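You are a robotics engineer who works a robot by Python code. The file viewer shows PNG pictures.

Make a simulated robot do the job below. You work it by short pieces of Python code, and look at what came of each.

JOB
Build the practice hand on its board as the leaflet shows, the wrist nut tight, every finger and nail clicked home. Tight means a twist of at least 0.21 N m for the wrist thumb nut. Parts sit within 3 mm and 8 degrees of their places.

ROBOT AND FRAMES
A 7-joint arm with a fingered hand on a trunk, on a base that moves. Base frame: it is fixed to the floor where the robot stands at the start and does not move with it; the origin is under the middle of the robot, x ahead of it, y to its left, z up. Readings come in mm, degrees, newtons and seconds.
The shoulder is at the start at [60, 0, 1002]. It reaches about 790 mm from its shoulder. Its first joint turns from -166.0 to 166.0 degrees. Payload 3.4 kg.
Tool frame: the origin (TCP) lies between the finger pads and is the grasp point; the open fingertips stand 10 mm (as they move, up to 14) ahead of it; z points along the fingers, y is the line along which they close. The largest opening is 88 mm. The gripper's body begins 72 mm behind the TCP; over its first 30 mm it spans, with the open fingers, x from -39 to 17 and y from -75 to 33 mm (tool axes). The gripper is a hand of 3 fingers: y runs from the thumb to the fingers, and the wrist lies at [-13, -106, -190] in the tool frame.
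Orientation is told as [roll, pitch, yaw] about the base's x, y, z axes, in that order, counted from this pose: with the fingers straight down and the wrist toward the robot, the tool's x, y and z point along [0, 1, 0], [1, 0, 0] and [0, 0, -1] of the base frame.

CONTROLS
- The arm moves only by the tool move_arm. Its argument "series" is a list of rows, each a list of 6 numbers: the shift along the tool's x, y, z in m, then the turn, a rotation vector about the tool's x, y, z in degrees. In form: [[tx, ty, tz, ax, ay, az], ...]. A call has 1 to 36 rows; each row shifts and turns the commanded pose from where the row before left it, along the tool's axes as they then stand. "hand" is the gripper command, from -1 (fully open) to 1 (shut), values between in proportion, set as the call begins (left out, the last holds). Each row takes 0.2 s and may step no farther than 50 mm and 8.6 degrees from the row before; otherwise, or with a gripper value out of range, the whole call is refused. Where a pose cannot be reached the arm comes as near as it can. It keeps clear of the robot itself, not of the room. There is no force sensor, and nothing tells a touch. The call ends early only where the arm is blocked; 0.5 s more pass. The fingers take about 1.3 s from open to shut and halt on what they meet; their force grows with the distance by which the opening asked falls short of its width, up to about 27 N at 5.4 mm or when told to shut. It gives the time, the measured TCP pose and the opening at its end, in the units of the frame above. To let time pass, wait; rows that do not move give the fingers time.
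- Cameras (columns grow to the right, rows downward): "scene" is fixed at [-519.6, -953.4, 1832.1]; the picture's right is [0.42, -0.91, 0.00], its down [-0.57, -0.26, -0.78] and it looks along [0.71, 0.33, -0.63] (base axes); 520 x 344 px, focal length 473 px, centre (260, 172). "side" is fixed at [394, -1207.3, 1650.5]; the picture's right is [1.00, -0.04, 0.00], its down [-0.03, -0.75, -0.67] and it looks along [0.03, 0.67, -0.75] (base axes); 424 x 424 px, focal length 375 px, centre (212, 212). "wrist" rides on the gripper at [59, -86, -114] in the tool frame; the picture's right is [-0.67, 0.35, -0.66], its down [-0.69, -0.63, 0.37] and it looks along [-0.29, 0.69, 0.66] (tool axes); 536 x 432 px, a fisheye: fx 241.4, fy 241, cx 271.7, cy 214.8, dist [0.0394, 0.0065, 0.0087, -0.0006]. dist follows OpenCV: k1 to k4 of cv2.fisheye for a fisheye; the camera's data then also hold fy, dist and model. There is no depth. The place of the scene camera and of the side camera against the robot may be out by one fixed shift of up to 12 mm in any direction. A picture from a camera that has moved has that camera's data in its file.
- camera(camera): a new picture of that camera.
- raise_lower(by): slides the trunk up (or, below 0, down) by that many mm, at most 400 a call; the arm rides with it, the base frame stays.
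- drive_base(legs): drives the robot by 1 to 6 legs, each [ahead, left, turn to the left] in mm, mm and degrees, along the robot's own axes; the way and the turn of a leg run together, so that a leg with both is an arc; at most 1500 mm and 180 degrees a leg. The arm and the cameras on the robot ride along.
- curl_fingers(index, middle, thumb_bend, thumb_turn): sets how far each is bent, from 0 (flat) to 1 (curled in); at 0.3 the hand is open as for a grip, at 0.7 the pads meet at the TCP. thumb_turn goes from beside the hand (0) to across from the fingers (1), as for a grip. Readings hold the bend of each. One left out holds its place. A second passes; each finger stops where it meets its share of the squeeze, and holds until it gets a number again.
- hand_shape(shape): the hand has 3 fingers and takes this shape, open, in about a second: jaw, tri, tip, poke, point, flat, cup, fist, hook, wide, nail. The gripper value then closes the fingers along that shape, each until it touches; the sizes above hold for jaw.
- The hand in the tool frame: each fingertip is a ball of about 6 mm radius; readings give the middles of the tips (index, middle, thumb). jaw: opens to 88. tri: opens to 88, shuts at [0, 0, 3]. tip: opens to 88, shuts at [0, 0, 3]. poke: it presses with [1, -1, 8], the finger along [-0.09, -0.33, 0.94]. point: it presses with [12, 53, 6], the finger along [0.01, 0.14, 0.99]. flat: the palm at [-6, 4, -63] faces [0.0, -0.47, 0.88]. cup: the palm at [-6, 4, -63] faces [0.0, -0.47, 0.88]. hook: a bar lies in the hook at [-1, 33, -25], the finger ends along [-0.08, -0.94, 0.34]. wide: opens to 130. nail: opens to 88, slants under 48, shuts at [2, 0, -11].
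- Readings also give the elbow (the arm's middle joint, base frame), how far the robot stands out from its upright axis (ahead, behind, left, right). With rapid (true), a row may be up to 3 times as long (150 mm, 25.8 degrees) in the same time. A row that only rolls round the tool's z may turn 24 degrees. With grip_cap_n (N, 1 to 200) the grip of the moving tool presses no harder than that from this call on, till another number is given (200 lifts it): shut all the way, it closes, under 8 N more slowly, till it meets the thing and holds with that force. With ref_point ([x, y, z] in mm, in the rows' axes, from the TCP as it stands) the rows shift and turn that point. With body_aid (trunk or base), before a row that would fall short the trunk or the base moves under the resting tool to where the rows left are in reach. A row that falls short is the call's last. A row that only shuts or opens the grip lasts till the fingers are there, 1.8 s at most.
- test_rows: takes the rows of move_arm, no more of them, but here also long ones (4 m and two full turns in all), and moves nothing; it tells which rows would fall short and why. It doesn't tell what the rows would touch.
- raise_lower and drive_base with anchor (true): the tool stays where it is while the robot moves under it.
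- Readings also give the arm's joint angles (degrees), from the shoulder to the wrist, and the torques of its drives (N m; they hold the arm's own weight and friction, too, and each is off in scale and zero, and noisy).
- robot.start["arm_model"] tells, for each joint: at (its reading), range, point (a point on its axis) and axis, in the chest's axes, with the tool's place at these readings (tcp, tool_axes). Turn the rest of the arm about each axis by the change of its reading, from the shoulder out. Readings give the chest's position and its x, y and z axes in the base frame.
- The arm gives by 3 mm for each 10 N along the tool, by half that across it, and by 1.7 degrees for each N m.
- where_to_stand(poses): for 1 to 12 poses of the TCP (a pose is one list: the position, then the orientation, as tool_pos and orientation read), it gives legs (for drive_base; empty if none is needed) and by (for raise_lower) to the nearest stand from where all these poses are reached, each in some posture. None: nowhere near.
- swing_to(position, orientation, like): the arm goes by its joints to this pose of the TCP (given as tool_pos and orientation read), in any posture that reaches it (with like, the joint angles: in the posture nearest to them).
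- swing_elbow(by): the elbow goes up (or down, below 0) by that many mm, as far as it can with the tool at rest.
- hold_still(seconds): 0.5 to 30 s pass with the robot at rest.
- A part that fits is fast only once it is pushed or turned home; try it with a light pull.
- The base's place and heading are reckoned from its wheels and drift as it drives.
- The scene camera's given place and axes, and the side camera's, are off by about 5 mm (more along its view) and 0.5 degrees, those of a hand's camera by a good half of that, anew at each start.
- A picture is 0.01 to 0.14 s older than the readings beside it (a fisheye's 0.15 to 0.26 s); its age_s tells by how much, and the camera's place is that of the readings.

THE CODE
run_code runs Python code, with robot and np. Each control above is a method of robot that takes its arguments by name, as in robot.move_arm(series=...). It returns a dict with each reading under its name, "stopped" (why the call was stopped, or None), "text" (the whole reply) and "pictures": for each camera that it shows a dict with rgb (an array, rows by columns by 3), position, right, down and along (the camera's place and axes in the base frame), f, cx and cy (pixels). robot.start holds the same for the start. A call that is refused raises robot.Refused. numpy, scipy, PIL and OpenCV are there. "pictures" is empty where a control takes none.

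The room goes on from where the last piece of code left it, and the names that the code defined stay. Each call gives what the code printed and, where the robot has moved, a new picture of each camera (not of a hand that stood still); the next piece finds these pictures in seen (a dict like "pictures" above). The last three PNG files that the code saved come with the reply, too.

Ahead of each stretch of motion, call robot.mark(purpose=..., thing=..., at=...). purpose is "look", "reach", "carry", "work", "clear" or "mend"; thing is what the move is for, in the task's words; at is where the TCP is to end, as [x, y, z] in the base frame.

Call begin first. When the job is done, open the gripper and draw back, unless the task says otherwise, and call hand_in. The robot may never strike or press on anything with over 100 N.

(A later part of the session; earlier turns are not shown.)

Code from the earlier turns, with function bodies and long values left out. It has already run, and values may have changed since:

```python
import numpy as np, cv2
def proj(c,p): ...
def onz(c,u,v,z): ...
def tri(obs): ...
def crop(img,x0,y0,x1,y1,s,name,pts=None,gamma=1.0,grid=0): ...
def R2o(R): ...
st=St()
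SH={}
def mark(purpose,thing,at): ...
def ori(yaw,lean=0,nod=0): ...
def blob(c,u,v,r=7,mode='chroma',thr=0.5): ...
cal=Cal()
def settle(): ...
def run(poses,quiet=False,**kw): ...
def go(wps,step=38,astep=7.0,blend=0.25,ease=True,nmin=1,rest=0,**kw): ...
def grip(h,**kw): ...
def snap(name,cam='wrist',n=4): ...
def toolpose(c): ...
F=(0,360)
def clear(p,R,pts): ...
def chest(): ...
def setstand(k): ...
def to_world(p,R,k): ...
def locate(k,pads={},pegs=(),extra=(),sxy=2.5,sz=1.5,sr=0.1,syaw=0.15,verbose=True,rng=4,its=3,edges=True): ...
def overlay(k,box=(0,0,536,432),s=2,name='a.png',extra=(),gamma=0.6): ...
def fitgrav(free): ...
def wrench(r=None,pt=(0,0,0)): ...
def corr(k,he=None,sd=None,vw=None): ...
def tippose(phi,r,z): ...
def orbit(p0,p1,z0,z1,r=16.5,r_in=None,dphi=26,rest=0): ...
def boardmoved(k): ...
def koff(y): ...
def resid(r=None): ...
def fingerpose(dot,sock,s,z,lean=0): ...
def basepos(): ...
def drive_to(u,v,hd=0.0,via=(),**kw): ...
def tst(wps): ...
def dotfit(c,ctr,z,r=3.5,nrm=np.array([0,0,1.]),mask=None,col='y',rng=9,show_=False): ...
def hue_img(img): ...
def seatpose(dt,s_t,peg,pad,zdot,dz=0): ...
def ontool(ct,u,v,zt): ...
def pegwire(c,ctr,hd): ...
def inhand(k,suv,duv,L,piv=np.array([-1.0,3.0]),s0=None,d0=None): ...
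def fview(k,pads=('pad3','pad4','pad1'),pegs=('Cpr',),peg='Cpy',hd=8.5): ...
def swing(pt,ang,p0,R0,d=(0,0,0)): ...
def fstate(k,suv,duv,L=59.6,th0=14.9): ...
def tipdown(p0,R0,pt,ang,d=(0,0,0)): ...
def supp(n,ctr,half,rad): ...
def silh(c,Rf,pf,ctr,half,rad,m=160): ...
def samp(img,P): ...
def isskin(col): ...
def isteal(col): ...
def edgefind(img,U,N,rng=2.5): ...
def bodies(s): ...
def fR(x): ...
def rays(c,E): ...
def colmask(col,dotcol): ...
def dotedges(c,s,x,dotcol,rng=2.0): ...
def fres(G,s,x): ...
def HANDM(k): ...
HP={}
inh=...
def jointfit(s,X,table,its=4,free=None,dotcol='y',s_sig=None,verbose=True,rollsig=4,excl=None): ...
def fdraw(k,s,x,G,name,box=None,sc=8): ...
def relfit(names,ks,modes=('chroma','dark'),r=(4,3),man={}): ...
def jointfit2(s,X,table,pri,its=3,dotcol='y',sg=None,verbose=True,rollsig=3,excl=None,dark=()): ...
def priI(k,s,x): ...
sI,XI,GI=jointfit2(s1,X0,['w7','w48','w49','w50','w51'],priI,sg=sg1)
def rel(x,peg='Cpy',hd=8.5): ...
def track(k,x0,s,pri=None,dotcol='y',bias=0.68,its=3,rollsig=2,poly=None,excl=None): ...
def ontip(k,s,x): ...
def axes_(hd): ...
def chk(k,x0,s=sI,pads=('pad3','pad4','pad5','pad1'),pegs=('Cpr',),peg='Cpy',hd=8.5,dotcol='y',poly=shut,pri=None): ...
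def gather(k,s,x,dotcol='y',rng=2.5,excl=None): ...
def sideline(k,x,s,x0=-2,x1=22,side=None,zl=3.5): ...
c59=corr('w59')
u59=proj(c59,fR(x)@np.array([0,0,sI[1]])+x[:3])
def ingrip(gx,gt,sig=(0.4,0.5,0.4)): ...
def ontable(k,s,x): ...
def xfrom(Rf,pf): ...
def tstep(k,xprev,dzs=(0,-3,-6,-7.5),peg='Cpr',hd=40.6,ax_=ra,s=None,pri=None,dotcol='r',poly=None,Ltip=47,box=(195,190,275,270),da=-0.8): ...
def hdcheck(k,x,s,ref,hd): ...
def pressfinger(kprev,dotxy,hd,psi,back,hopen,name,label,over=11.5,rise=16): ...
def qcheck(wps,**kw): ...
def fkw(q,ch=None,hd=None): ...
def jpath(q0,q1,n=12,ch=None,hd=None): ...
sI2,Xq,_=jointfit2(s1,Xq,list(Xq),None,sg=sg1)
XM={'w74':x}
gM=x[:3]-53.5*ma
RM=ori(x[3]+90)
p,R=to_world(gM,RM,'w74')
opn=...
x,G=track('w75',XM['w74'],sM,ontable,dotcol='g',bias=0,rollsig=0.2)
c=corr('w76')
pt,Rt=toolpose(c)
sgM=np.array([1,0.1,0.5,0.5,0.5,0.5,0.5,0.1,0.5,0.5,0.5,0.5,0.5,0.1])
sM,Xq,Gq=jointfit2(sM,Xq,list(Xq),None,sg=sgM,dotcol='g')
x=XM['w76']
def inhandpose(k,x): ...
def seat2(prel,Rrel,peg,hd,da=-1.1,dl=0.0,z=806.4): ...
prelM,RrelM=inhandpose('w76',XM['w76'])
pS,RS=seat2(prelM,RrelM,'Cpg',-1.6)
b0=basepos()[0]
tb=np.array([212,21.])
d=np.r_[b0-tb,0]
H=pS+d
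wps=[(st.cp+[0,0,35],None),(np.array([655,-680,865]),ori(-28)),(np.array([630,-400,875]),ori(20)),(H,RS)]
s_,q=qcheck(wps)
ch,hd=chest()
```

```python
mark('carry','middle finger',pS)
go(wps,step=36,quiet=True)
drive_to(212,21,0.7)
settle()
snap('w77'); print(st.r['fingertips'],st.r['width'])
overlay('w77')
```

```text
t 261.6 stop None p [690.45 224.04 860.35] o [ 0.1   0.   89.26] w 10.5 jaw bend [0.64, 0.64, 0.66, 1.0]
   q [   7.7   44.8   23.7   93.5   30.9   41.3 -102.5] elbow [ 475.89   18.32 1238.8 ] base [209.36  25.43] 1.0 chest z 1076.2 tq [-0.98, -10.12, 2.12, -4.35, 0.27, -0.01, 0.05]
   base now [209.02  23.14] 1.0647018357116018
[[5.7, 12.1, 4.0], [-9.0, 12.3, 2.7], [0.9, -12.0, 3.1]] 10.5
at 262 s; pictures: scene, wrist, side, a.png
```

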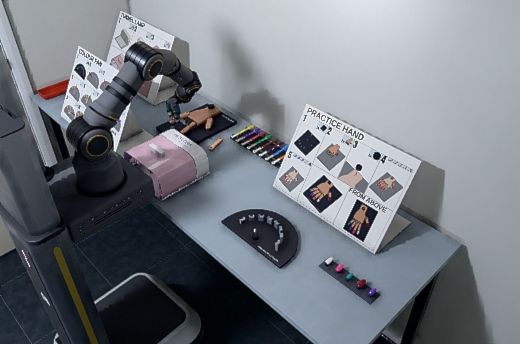

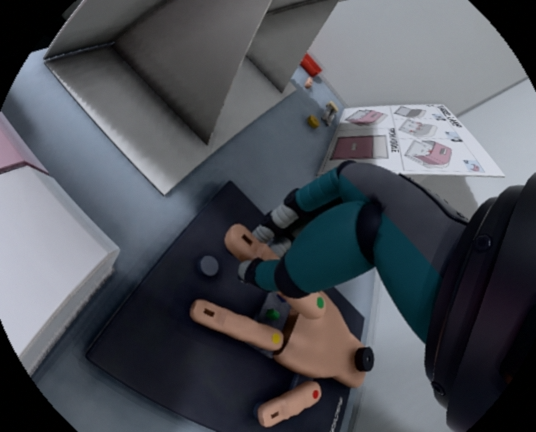

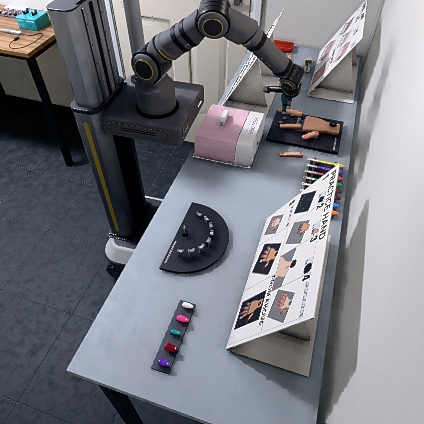

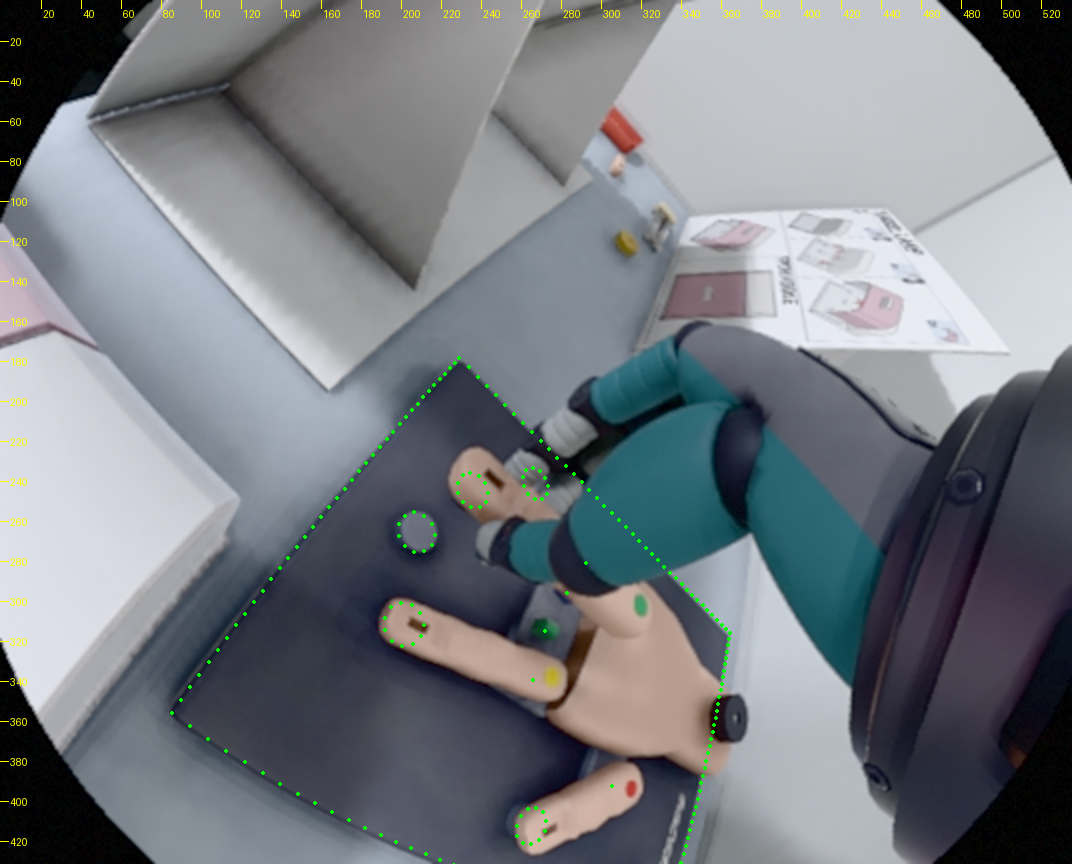

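```python
k='w77'
locate(k,pads={'pad3':F},pegs=['Cpg'],sxy=5,syaw=0.4)
setstand(k)
c=corr(k); print(toolpose(c)[0],st.cp)
def obs(k,u,v,r,m): 
    c=corr(k); b=blob(c,u,v,r,m); return (c,b[0],b[1])
def obsat(k,X,r,m):
    u=proj(corr(k),X); return obs(k,u[0],u[1],r,m)
Xd=np.array([751.1,200.8,823.1]); Xs=np.array([693.9,190,817.6])
o=[obsat(k,Xd,8,'chroma') for k in ['w66','w67','w68','w72','w77']]+[(c59,u59[0],u59[1])]; print('idot',tri(o))
o=[obsat(k,Xs,7,'dark') for k in ['w59','w60','w62','w63','w77']]; print('isock',tri(o),[onz(a[0],a[1],a[2],817.6).round(2) for a in o])
o=[obsat(k,np.array([815.7,175,823]),8,'chroma') for k in ['w71','w77']]; print('tdot',tri(o))
o=[obsat(k,np.array([782.2,146.7,817.6]),6,'dark') for k in ['w72','w77']]; print('tsock',tri(o))
HP['w77']=inh
prel,Rrel=prelM,RrelM
p,R=toolpose(c); x0=xfrom(R@Rrel,p+R@prel)
gtM=prelM+RrelM@np.array([55,0,8.]); print(gtM)
x,G=track('w77',x0,sM,ingrip(55,gtM,(1,1,0.3)),dotcol='g',bias=0.6,rollsig=3); XM['w77']=x
print(x.round(2),inhandpose('w77',x)[0],prelM); fdraw('w77',sM,x,G,'a.png')
```

```text
view w77 [-0.64  0.05 -3.2   0.09 -0.61  0.49] {'pad3': 0.5} edges 27 0.6 tool [689.44 226.52 856.88] [-0.44  0.01 89.96]
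stand 5 [ 0.07 -5.88  0.56]
[689.44 226.52 856.88] [688.93 225.05 860.64]
idot (array([750.93, 201.11, 823.24]), array([0.28, 0.28, 0.26, 0.33, 1.44, 0.36]))
isock (array([694.08, 190.87, 816.85]), array([0.29, 0.4 , 0.06, 0.13, 0.59])) [array([694.07, 190.08, 817.6 ]), array([693.85, 190.08, 817.6 ]), array([694.08, 190.35, 817.6 ]), array([694.16, 190.27, 817.6 ]), array([694.12, 191.18, 817.6 ])]
tdot (array([814.66, 176.77, 824.06]), array([0.93, 0.93]))
tsock (array([781.89, 148.46, 818.33]), array([0.88, 0.88]))
[-0.01  1.59  3.25]
[744.4  226.52 845.61  -1.5   -0.02  -0.11] [-54.87   0.05  11.69] [-55.01   0.4   11.16]
at 262 s; pictures: a.png
```

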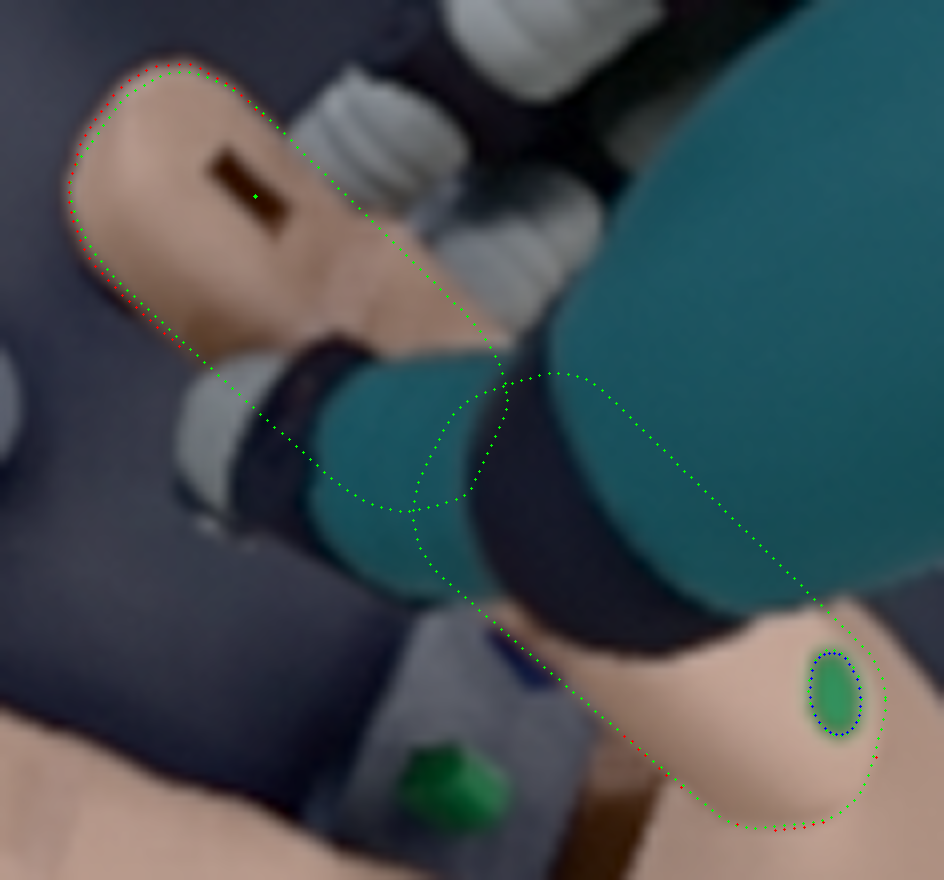

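```python
cal.X['idot']=np.array([751.05,200.85,823.2]); cal.X['isock']=np.array([694.05,190.2,817.6]); cal.X['tsock']=np.array([782.2,146.7,817.6]); cal.X['tdot']=np.array([815.6,175.0,823.2])
LM={'idot':(8,'chroma'),'isock':(7,'dark'),'tsock':(6,'dark'),'tdot':(7,'chroma'),'Cpg':(7,'chroma')}
def loc2(k,names,pads=(),pegs=(),edges=False,sig=0.3,**kw):
    for it in range(2):
        c=corr(k); ex=[]
        for n in names:
            u=proj(c,cal.X[n]); r,m=LM[n]; b=blob(c,u[0],u[1],r,m); b=blob(c,b[0],b[1],r,m); ex.append((cal.X[n],np.array(b),sig if n[0]!='t' else 0.8))
        locate(k,pads={n:F for n in pads},pegs=list(pegs),extra=ex,edges=edges,verbose=(it==1),**kw)
    c=corr(k); print('  res',{n:np.round(np.array(proj(c,X))-b,2).tolist() for n,(X,b,s) in zip(names,ex)})
cal.view['w77']=np.zeros(6)
loc2('w77',['idot','isock','tsock','tdot','Cpg'],pads=['pad3'],sxy=5,syaw=0.4,sz=1.0)
setstand('w77')
c=corr('w77'); print(toolpose(c)[0],st.cp,cal.view['w77'])
overlay('w77',box=(60,150,400,432),s=3)
```

```text
view w77 [ 0.07 -1.58  0.63  0.02 -0.03 -0.29] {'x': 0.43, 'pad3': 0.04} edges 0  tool [688.84 224.52 860.04] [ 0.13  0.08 89.66]
  res {'idot': [-0.01, 0.13], 'isock': [-0.11, -0.21], 'tsock': [-0.22, -0.23], 'tdot': [-0.05, 0.03], 'Cpg': [0.43, -0.01]}
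stand 5 [-0.48 -5.29  0.26]
[688.84 224.52 860.04] [689.42 223.19 860.64] [ 0.    0.    0.63  0.02 -0.03  0.  ]
at 262 s; pictures: a.png
```

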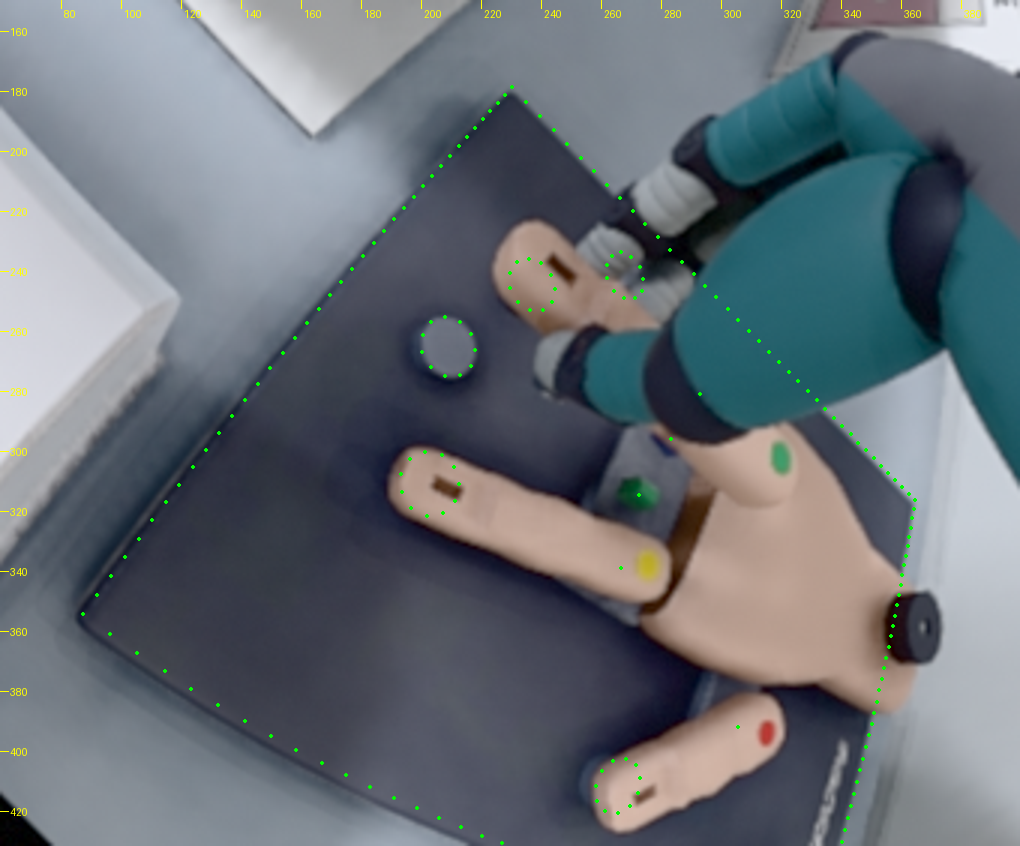

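```python
p,R=toolpose(corr('w77'))
x,G=track('w77',xfrom(R@RrelM,p+R@prelM),sM,ingrip(55,gtM,(1,1,0.3)),dotcol='g',bias=0.6,rollsig=3); XM['w77']=x
prel,Rrel=inhandpose('w77',x); print(prel)
pS,RS=seat2(prel,Rrel,'Cpg',-1.6); print(pS,R2o(RS))
p,R=to_world(pS,RS,'w77'); R=ori(R2o(R)[2]); p=pS+(p-pS)*[0.6,0.5,0.5]+[0.4,0,0]; print(p-pS)
go([(p+[0,0,18],R),(p+[0,0,11],R)],step=9,rest=4)
snap('w78'); W0=wrench()[0]
loc2('w78',['idot','isock','tsock'],sxy=2,syaw=0.2,sz=1.0)
HP['w78']=inh; p,R=toolpose(corr('w78'))
x,G=track('w78',xfrom(R@Rrel,p+R@prel),sM,ingrip(55,gtM,(1,1,0.3)),dotcol='g',bias=0.6,rollsig=3); XM['w78']=x
print(rel(x,'Cpg',-1.6),inhandpose('w78',x)[0]); fdraw('w78',sM,x,G,'a.png')
crop(SH['w78']['rgb'],270,280,340,350,12,'c.png',gamma=0.6,grid=5,pts=pegwire(corr('w78'),cal.X['Cpg'],-1.6))
```

```text
[-54.87   0.05  11.69]
[692.7  222.55 818.09] [ 0.    0.   89.85]
[1.26 0.   0.3 ]
t 264.2 stop None p [692.54 222.79 829.15] o [ 0.1   0.1  89.56] w 10.5 jaw bend [0.64, 0.64, 0.66, 1.0]
   q [   7.5   50.3   23.5   91.2   30.5   38.9 -104.6] elbow [ 489.68   18.59 1219.3 ] base [209.37  25.11] 1.0 chest z 1075.8 tq [-0.03, -10.98, 2.32, -4.02, 0.29, 0.08, 0.05]
   read-cmd [-1.41  0.24 -0.24] [-0.1   0.1  -0.05]
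view w78 [ 0.04  0.34  0.55  0.01 -0.02  0.01] {'x': 0.44} edges 0  tool [693.41 223.6  828.87] [ 0.19  0.07 89.57]
  res {'idot': [0.13, 0.1], 'isock': [-0.09, -0.05], 'tsock': [0.01, -0.44]}
[-0.43  1.15  9.98 -0.09 -0.69 -0.89] [-54.9    0.41  11.71]
at 264 s; pictures: scene, wrist, side, a.png, c.png
```

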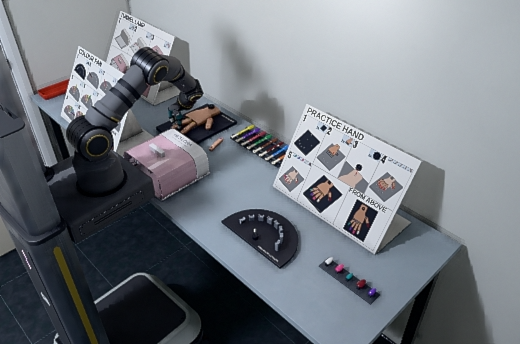

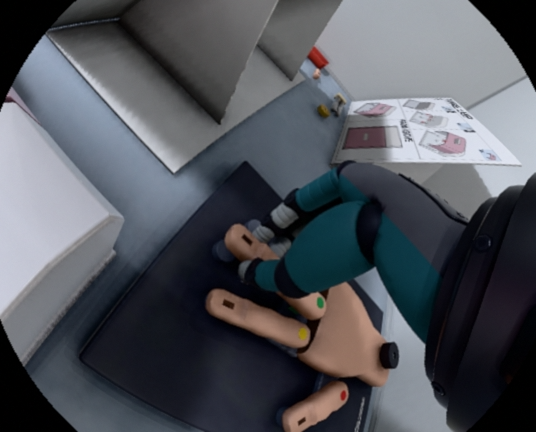

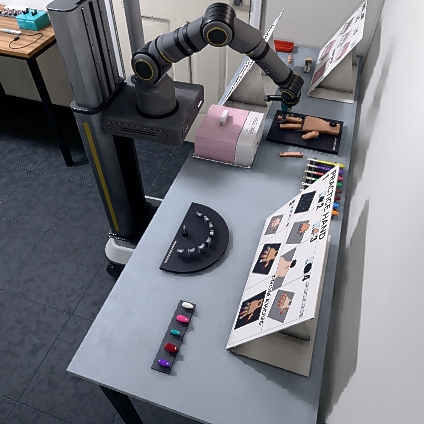

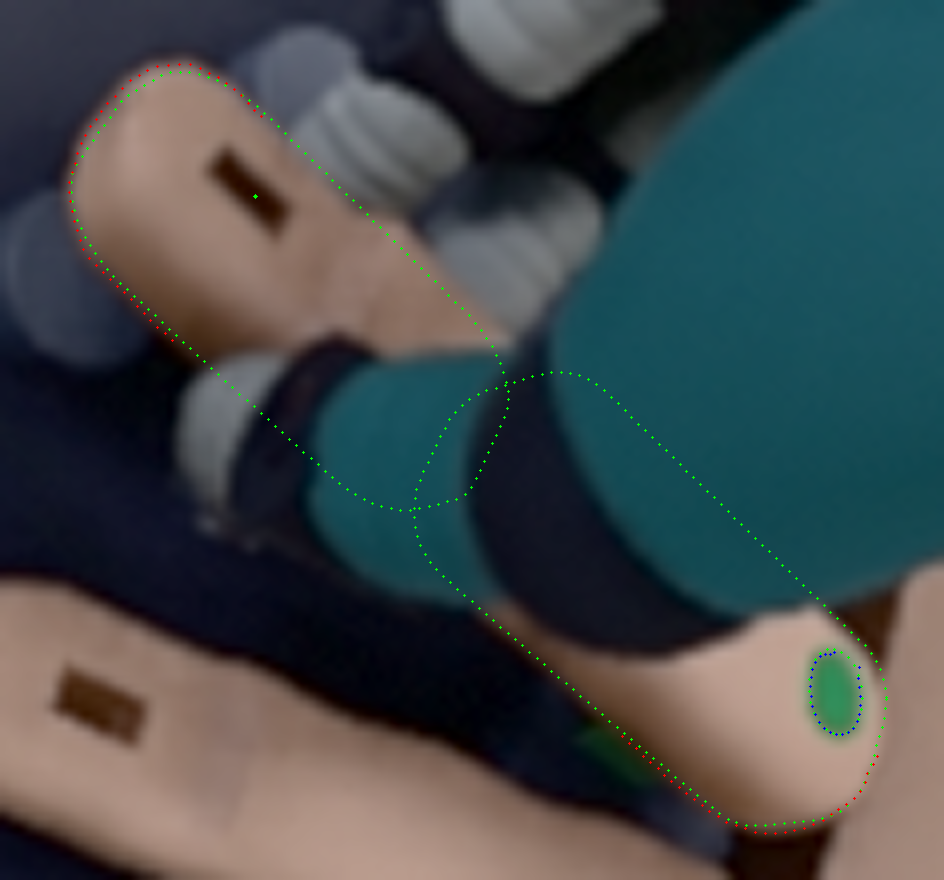

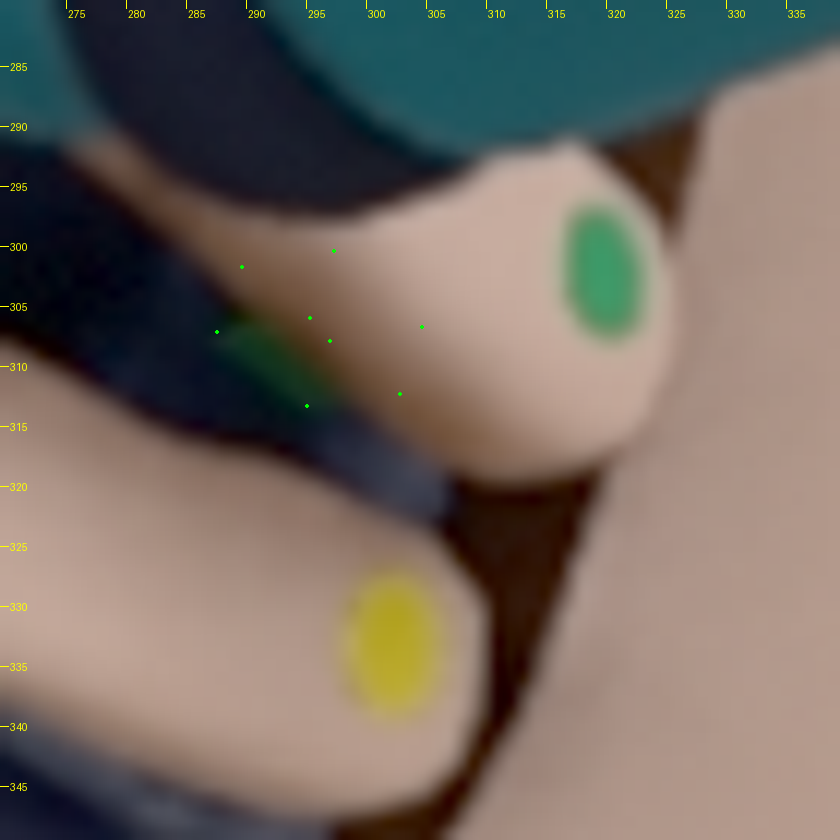

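```python
ga,gl=axes_(-1.6)
def inair(k,s,prel,Rrel,gx,gt,peg,hd,dotcol,names,pads=(),poly=None,name='a.png'):
    loc2(k,names,pads=pads,sxy=2,syaw=0.2,sz=1.0)
    HP[k]=poly or inh; p,R=toolpose(corr(k))
    x,G=track(k,xfrom(R@Rrel,p+R@prel),s,ingrip(gx,gt,(1,1,0.3)),dotcol=dotcol,bias=0.6,rollsig=1.5)
    print(k,rel(x,peg,hd),inhandpose(k,x)[0]); fdraw(k,s,x,G,name); return x
go([(st.cp-0.9*ga-1.2*gl+[0,0,-0.6],None)],nmin=2,rest=3)
snap('w79')
XM['w79']=inair('w79',sM,prel,Rrel,55,gtM+[0,0.2,0.3],'Cpg',-1.6,'g',['idot','isock','tsock'])
```

```text
t 265.3 stop None p [691.96 221.74 829.45] o [ 0.1   0.1  89.56] w 10.5 jaw bend [0.64, 0.64, 0.66, 1.0]
   q [   7.8   50.2   23.6   91.5   30.5   38.8 -104.9] elbow [ 491.12   17.19 1221.6 ] base [209.37  25.11] 1.0 chest z 1075.8 tq [-0.25, -10.86, 2.15, -3.94, 0.3, 0.09, 0.0]
   read-cmd [-1.06  0.36  0.66] [-0.1   0.1  -0.05]
view w79 [-0.21  0.23  0.25  0.01 -0.01 -0.02] {'x': 0.38} edges 0  tool [692.72 221.88 828.31] [ 0.12  0.08 89.59]
  res {'idot': [0.08, 0.12], 'isock': [-0.05, -0.06], 'tsock': [-0.03, -0.38]}
w79 [-0.97 -0.58  9.52 -0.27 -0.29 -0.81] [-54.99   0.4   11.68]
at 265 s; pictures: scene, wrist, side, a.png
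```

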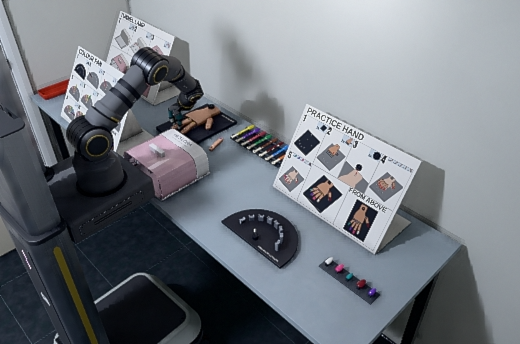

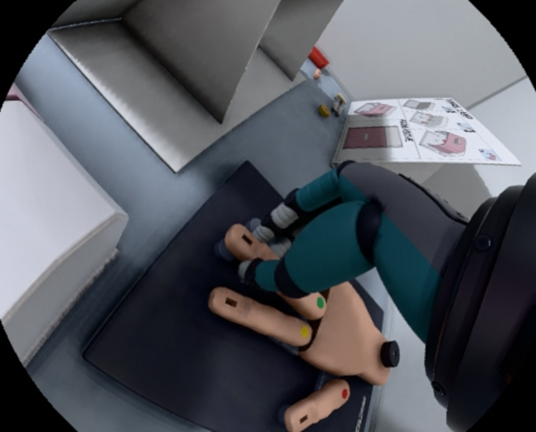

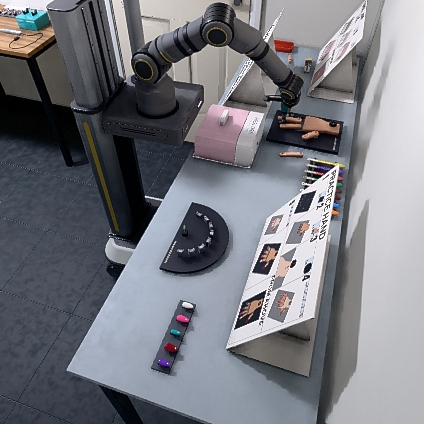

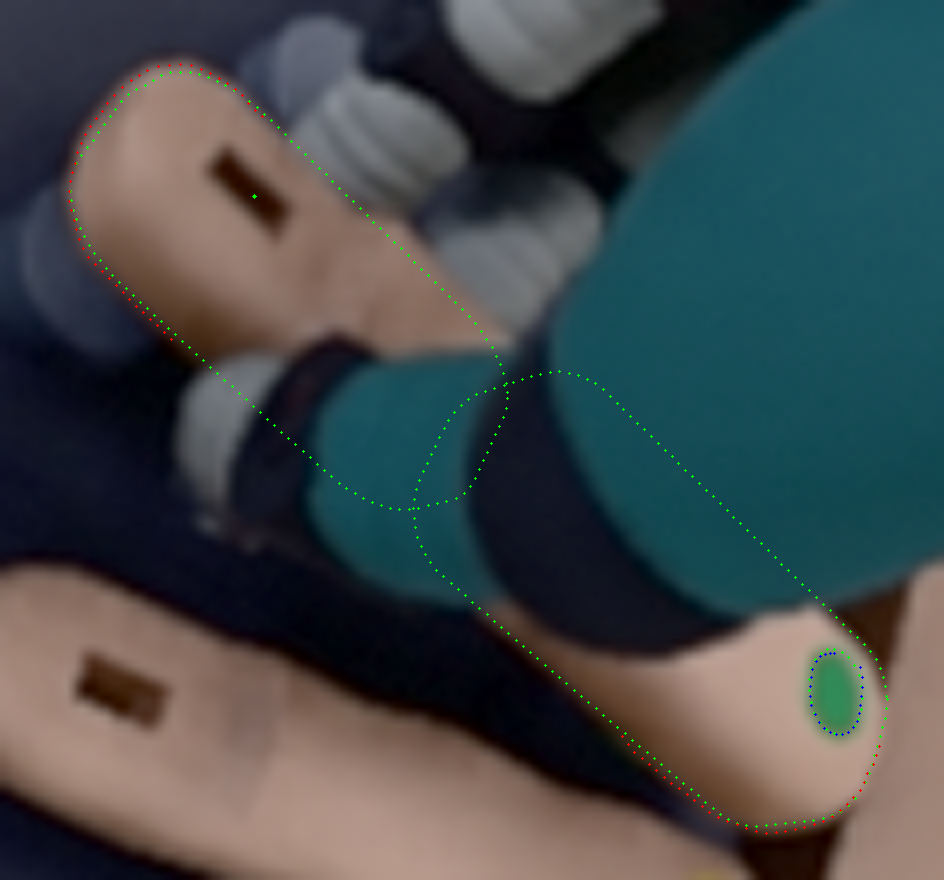

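```python
def lower(d,dz,R=None):
    p0=st.cp.copy(); R=st.cR if R is None else R
    zs=[-0.6,-1.8,-3.4,-5.4,-7.6,-dz+0.6,-dz,-dz,-dz,-dz]
    run([(p0+d+[0,0,z],R) for z in zs])
lower(0.35*gl-0.2*ga,10.4)
snap('w80'); print(wrench()[0]-W0)
loc2('w80',['idot','isock','tsock'],sxy=2,syaw=0.2,sz=1.0)
XM['w80']=tstep('w80',XM['w79']+[0,0,-1.5,0,7,0],peg='Cpg',hd=-1.6,ax_=ga,s=sM,pri=ingrip(55,gtM+[0,0.2,0.3],(1,1,0.4)),dotcol='g',poly=inh,Ltip=70,box=None,da=0,dzs=(0,-4,-8.5))
```

```text
t 267.4 stop None p [691.79 222.21 819.15] o [ 0.    0.1  89.56] w 10.5 jaw bend [0.64, 0.64, 0.66, 1.0]
   q [   7.9   51.6   23.8   91.4   30.5   37.8 -105.8] elbow [ 491.36   15.89 1211.5 ] base [209.37  25.11] 1.0 chest z 1075.8 tq [-0.22, -9.49, 1.91, -2.92, 0.09, 0.21, 0.06]
   read-cmd [-1.04  0.47  0.76] [-0.1   0.   -0.05]
[ 0.68 -0.02  3.03]
view w80 [ 0.15 -0.51  0.33  0.01 -0.01 -0.06] {'x': 0.5} edges 0  tool [691.71 221.69 818.97] [ 0.08  0.03 89.67]
  res {'idot': [0.1, 0.19], 'isock': [-0.06, -0.1], 'tsock': [-0.1, -0.49]}
0 106 [-1.31 -0.82  7.67 -0.32  7.06 -0.93] 806.07
-4 106 [-1.31 -0.82  7.67 -0.32  7.06 -0.94] 806.07
-8.5 44 [-2.15 -2.02 -0.24  0.46 -0.66  7.81] 807.57
at 267 s; pictures: scene, wrist, side, b.png
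```

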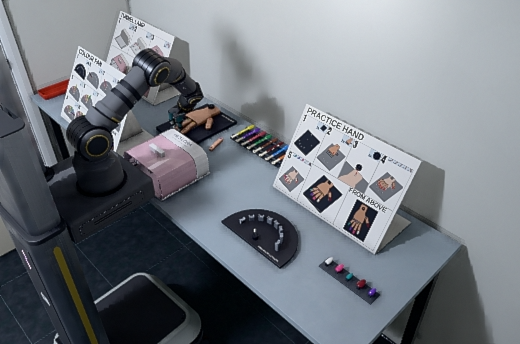

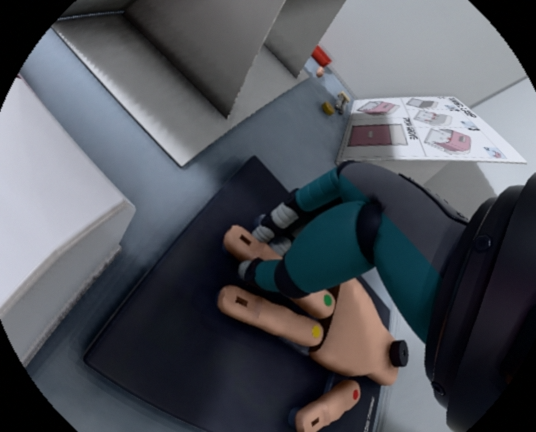

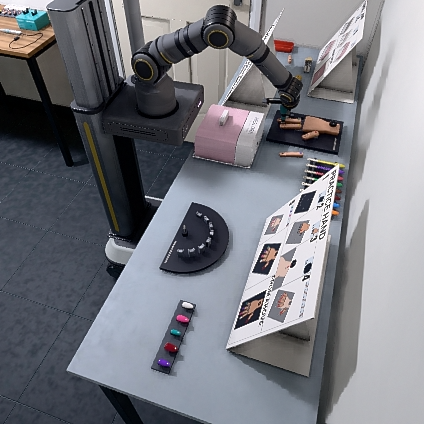

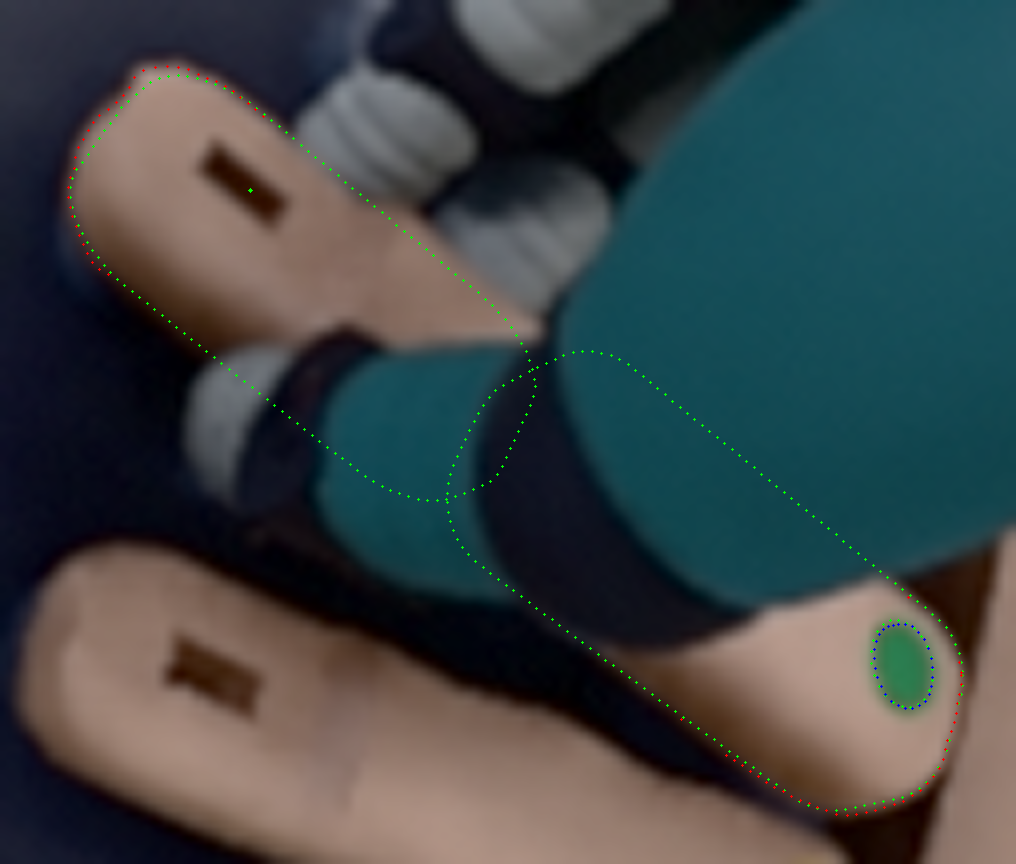

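```python
mark('work','middle finger',st.cp)
x=XM['w80']; p,R=toolpose(corr('w80')); P2,R2=st.cp.copy(),st.cR.copy()
pv=P2+(fR(x)@np.array([70,0,0])+x[:3]-p)
a=swing(pv,0.7,P2,R2,0.9*gl+0.3*ga); w=[tipdown(a[0],a[1],pv,1.0),tipdown(a[0],a[1],pv,6.0,[0,0,0.3])]
print([a[0]-P2 for a in w],R2o(w[-1][1]))
go(w,step=0.8,astep=1.4,nmin=5,rest=3)
snap('w81'); print(wrench()[0]-W0)
loc2('w81',['idot','isock','tsock'],sxy=2,syaw=0.2,sz=1.0)
XM['w81']=tstep('w81',XM['w80']+[0,0.8,0,0,0,0],peg='Cpg',hd=-1.6,ax_=ga,s=sM,pri=ingrip(55,gtM+[0,0.2,0.3],(1,1,0.4)),dotcol='g',poly=inh,Ltip=70,box=None,da=0,dzs=(0,-3,-6,-8))
```

```text
[array([ 0.57,  1.06, -0.25]), array([ 1.62,  1.07, -1.25])] [ 6.    0.   90.31]
t 269.5 stop None p [692.37 221.78 818.15] o [ 6.    0.1  90.16] w 11.7 jaw bend [0.65, 0.65, 0.65, 1.0]
   q [   5.2   55.1   21.1   84.    28.5   46.1 -100.1] elbow [ 501.09   24.71 1200.5 ] base [209.37  25.11] 1.0 chest z 1075.8 tq [-0.74, -10.27, 2.23, -3.54, 0.35, -0.1, 0.02]
   read-cmd [-2.08 -1.03  1.01] [-0.1  -0.   -0.15]
[-0.55 -1.7   3.51]
view w81 [ 0.01  0.5   0.25  0.01 -0.01  0.04] {'x': 1.38} edges 0  tool [692.85 223.34 817.88] [ 6.01  0.14 90.26]
  res {'idot': [0.12, 0.18], 'isock': [-0.12, -0.06], 'tsock': [0.23, -1.36]}
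0 121 [-1.18 -0.76  7.81 -1.83  7.9  -1.98] 805.19
-3 121 [-1.18 -0.77  7.81 -1.85  7.9  -1.97] 805.19
-6 121 [-1.18 -0.77  7.81 -1.84  7.89 -1.94] 805.2
-8 120 [-1.18 -0.74  7.82 -1.81  7.92 -2.05] 805.17
at 270 s; pictures: scene, wrist, side, b.png
```

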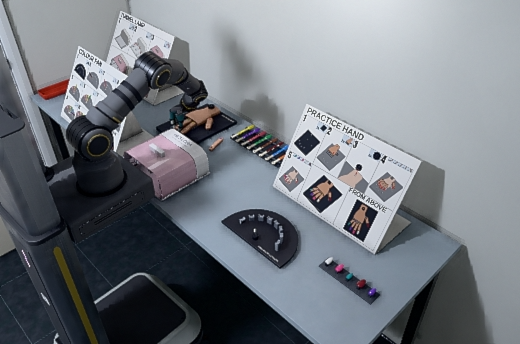

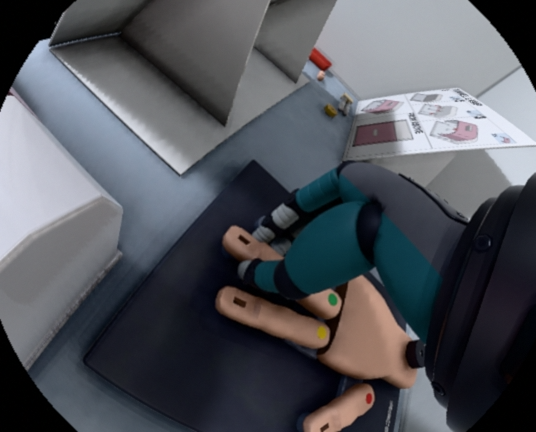

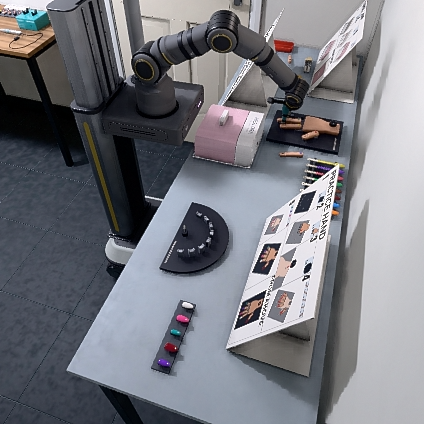

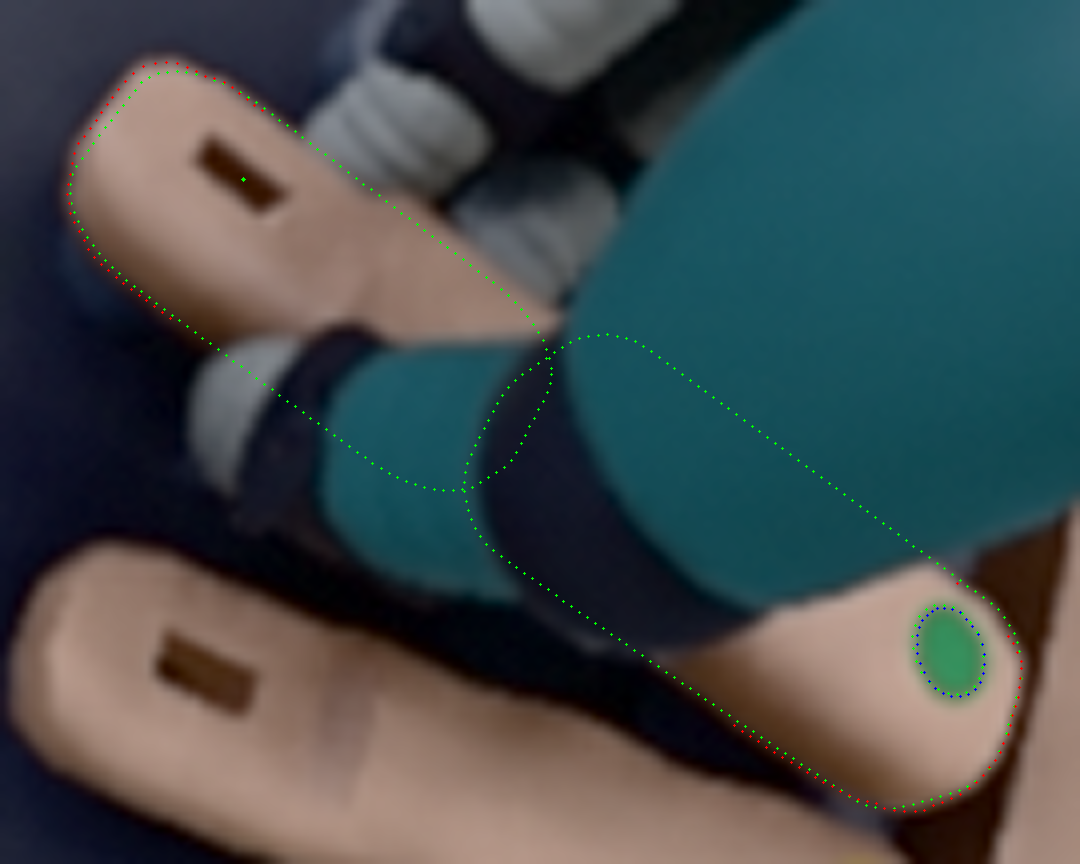

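```python
for k in ['w80','w81']:
    for L in (67.6,68.1):
        s_=sM.copy(); s_[0]=L
        x,G=track(k,XM[k],s_,ontip,dotcol='g',bias=0.6,rollsig=3); p,R=toolpose(corr(k)); print(k,L,rel(x,'Cpg',-1.6),R.T@(fR(x)@np.array([55,0,8.])+x[:3]-p),(fR(x)@np.array([L,0,11.1])+x[:3]).round(2))
for k in ['w53','w55','w56','w57','w58']:
    x,G=track(k,XI[k],sI2,ontip,dotcol='y',bias=0.6,rollsig=3); print(k,rel(x))
x,G=track('w59',XI['w59'],sI2,ontip,dotcol='y',bias=0.6,rollsig=3); print('w59',rel(x))
for k in ['w80','w81']:
    HPk=HP[k]; x,G=track(k,np.r_[751.05,200.85,806.6,10.6,0,0],sI2,ontip,dotcol='y',bias=0.6,rollsig=3,excl=lambda k,E:(E[:,0]<255)&(E[:,0]>238)&(E[:,1]<295)); print('index in',k,rel(x))
```

```text
w80 67.6 [-1.47 -0.9   7.75 -0.1   6.74 -0.85] [0.08 1.4  2.73] [678.76 223.42 817.84]
w80 68.1 [-0.99 -0.51  7.23  0.25  6.27 -0.71] [-0.41  1.46  2.8 ] [678.78 223.42 817.82]
w81 67.6 [-1.39 -0.8   7.74 -1.06  6.73 -1.62] [0.92 0.69 1.75] [678.88 224.53 817.84]
w81 68.1 [-0.9  -0.35  7.09 -0.66  6.16 -1.39] [0.41 0.77 1.79] [678.9  224.55 817.82]
w53 [-0.73 -1.05  7.34  0.15  7.35 -0.85]
w55 [-1.24 -0.48  7.51 -0.05  7.51 -0.84]
w56 [-3.51  1.02  6.85  1.24  6.89 -1.51]
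w57 [-2.15  1.1   6.78  0.92  6.83 -1.6 ]
w58 [-0.2   0.99 -0.06  2.65  0.45  0.  ]
w59 [-0.77  1.25 -1.68  2.91 -1.05 -1.5 ]
index in w80 [-0.3   0.66 -1.19  2.38 -0.57 -0.36]
index in w81 [-0.39  0.68 -1.26  2.39 -0.63 -0.37]
at 270 s; pictures: none, as the robot has not moved
```

```python
P2,R2=st.cp.copy(),st.cR.copy()
ps=[swing(pv,a_,P2,R2,d_*ga) for a_,d_ in [(0.4,-1.0),(0.8,-2.0),(1.1,-2.0),(1.3,-0.7),(1.4,0.7),(1.4,0.7),(1.4,-0.3),(1.4,-0.3),(1.4,-0.3),(1.4,-0.3)]]
run(ps)
snap('w82'); print(wrench()[0]-W0)
loc2('w82',['idot','isock'],sxy=2,syaw=0.15,sz=0.6)
XM['w82']=tstep('w82',XM['w81']+[0,1.5,0,1.5,0,0],peg='Cpg',hd=-1.6,ax_=ga,s=sM,pri=ontip,dotcol='g',poly=inh,Ltip=70,box=None,da=0,dzs=(0,-3,-6,-8))
```

```text
t 271.6 stop None p [692.96 222.51 817.85] o [ 5.9   0.1  91.76] w 11.8 jaw bend [0.65, 0.65, 0.65, 1.0]
   q [   4.9   55.8   21.    82.7   27.8   47.3 -100.5] elbow [ 499.16   23.29 1198.  ] base [209.27  25.08] 1.0 chest z 1077.2 tq [-0.32, -10.52, 2.15, -4.14, 0.25, -0.58, -0.09]
   read-cmd [-1.22 -0.67  0.71] [-0.1  -0.1   0.05]
[-2.23 -1.9   4.33]
view w82 [-0.42  0.78 -0.3  -0.01  0.02  0.  ] {'x': 0.08} edges 0  tool [693.4  223.3  818.23] [ 5.99  0.14 91.57]
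  res {'idot': [-0.12, -0.01], 'isock': [0.08, 0.01]}
0 121 [-0.93 -0.61  8.45 -1.21  7.3  -1.63] 806.55
-3 121 [-0.94 -0.63  8.45 -1.23  7.3  -1.55] 806.55
-6 121 [-0.94 -0.63  8.45 -1.22  7.3  -1.55] 806.55
-8 55 [-1.48  1.05 -2.87  0.79 -1.88  6.09] 806.43
at 272 s; pictures: scene, wrist, side, b.png
```

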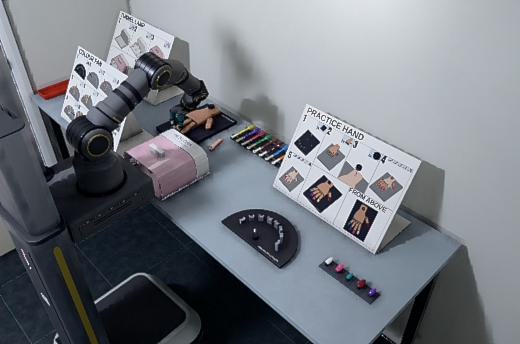

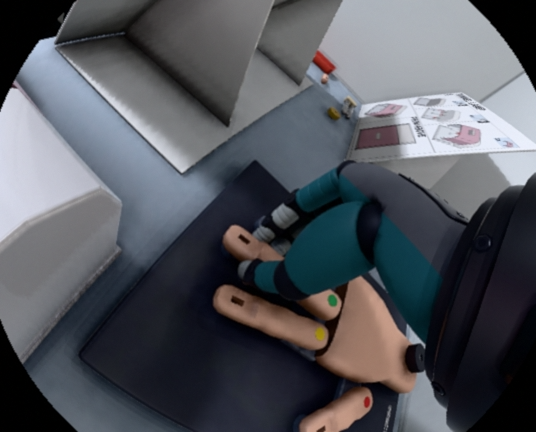

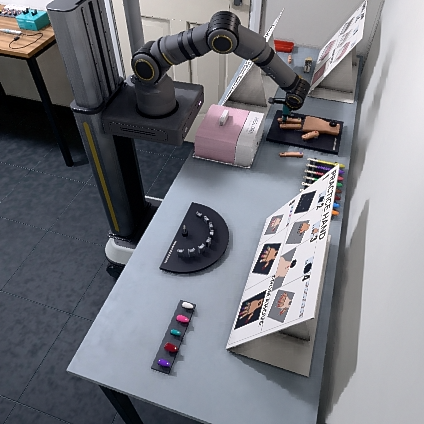

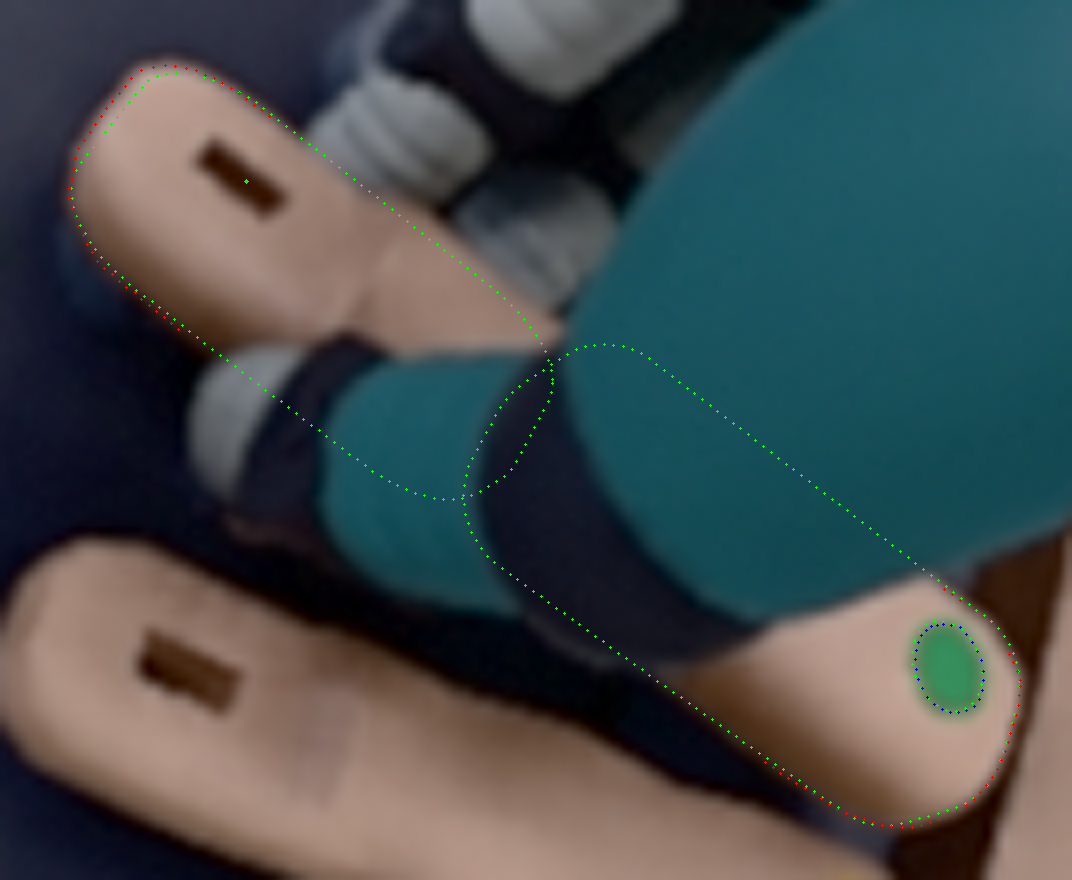

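```python
P2,R2=st.cp.copy(),st.cR.copy()
a=swing(pv,-1.2,P2,R2,[0,0,1.6]); w=[tipdown(a[0],a[1],pv,-6.5)]
print(w[0][0]-P2,R2o(w[0][1]))
go(w,step=1,astep=2.2,nmin=3,rest=3)
snap('w83'); print(wrench()[0]-W0)
loc2('w83',['idot','isock','tsock'],sxy=2,syaw=0.15,sz=0.6)
p,R=toolpose(corr('w83'))
XM['w83']=tstep('w83',XM['w81']+[0,1.5,1,1.5,0,0],peg='Cpg',hd=-1.6,ax_=ga,s=sM,pri=ingrip(55,np.array([0.5,1.2,2.3]),(1,1,0.4)),dotcol='g',poly=inh,Ltip=70,box=None,da=0,dzs=(0,2))
print(R.T@(fR(XM['w83'])@np.array([55,0,8.])+XM['w83'][:3]-p))
```

```text
[-1.62 -0.33  3.23] [-0.5   0.   90.51]
t 273.7 stop None p [690.95 221.91 819.55] o [-0.3   0.1  90.46] w 11.5 jaw bend [0.65, 0.63, 0.65, 1.0]
   q [   7.9   51.6   24.    91.2   29.9   38.  -105.9] elbow [ 494.19   16.89 1214.9 ] base [209.37  25.11] 1.0 chest z 1075.8 tq [-0.27, -10.77, 2.5, -4.08, 0.31, 0.1, 0.02]
   read-cmd [-1.62 -0.95 -0.82] [-0.1   0.2  -0.05]
[-0.86 -0.56  0.54]
view w83 [-0.29  1.08  0.2   0.02 -0.02  0.02] {'x': 0.57} edges 0  tool [691.42 223.27 819.65] [-0.24  0.14 90.45]
  res {'idot': [0.16, 0.09], 'isock': [-0.1, -0.04], 'tsock': [-0.03, -0.57]}
0 86 [-1.53  6.54 10.49  6.07  8.38 -0.03] 807.29
2 87 [-1.54  6.56 10.53  6.07  8.41 -0.14] 807.29
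[-0.49  1.4   2.25]
at 274 s; pictures: scene, wrist, side, b.png
```

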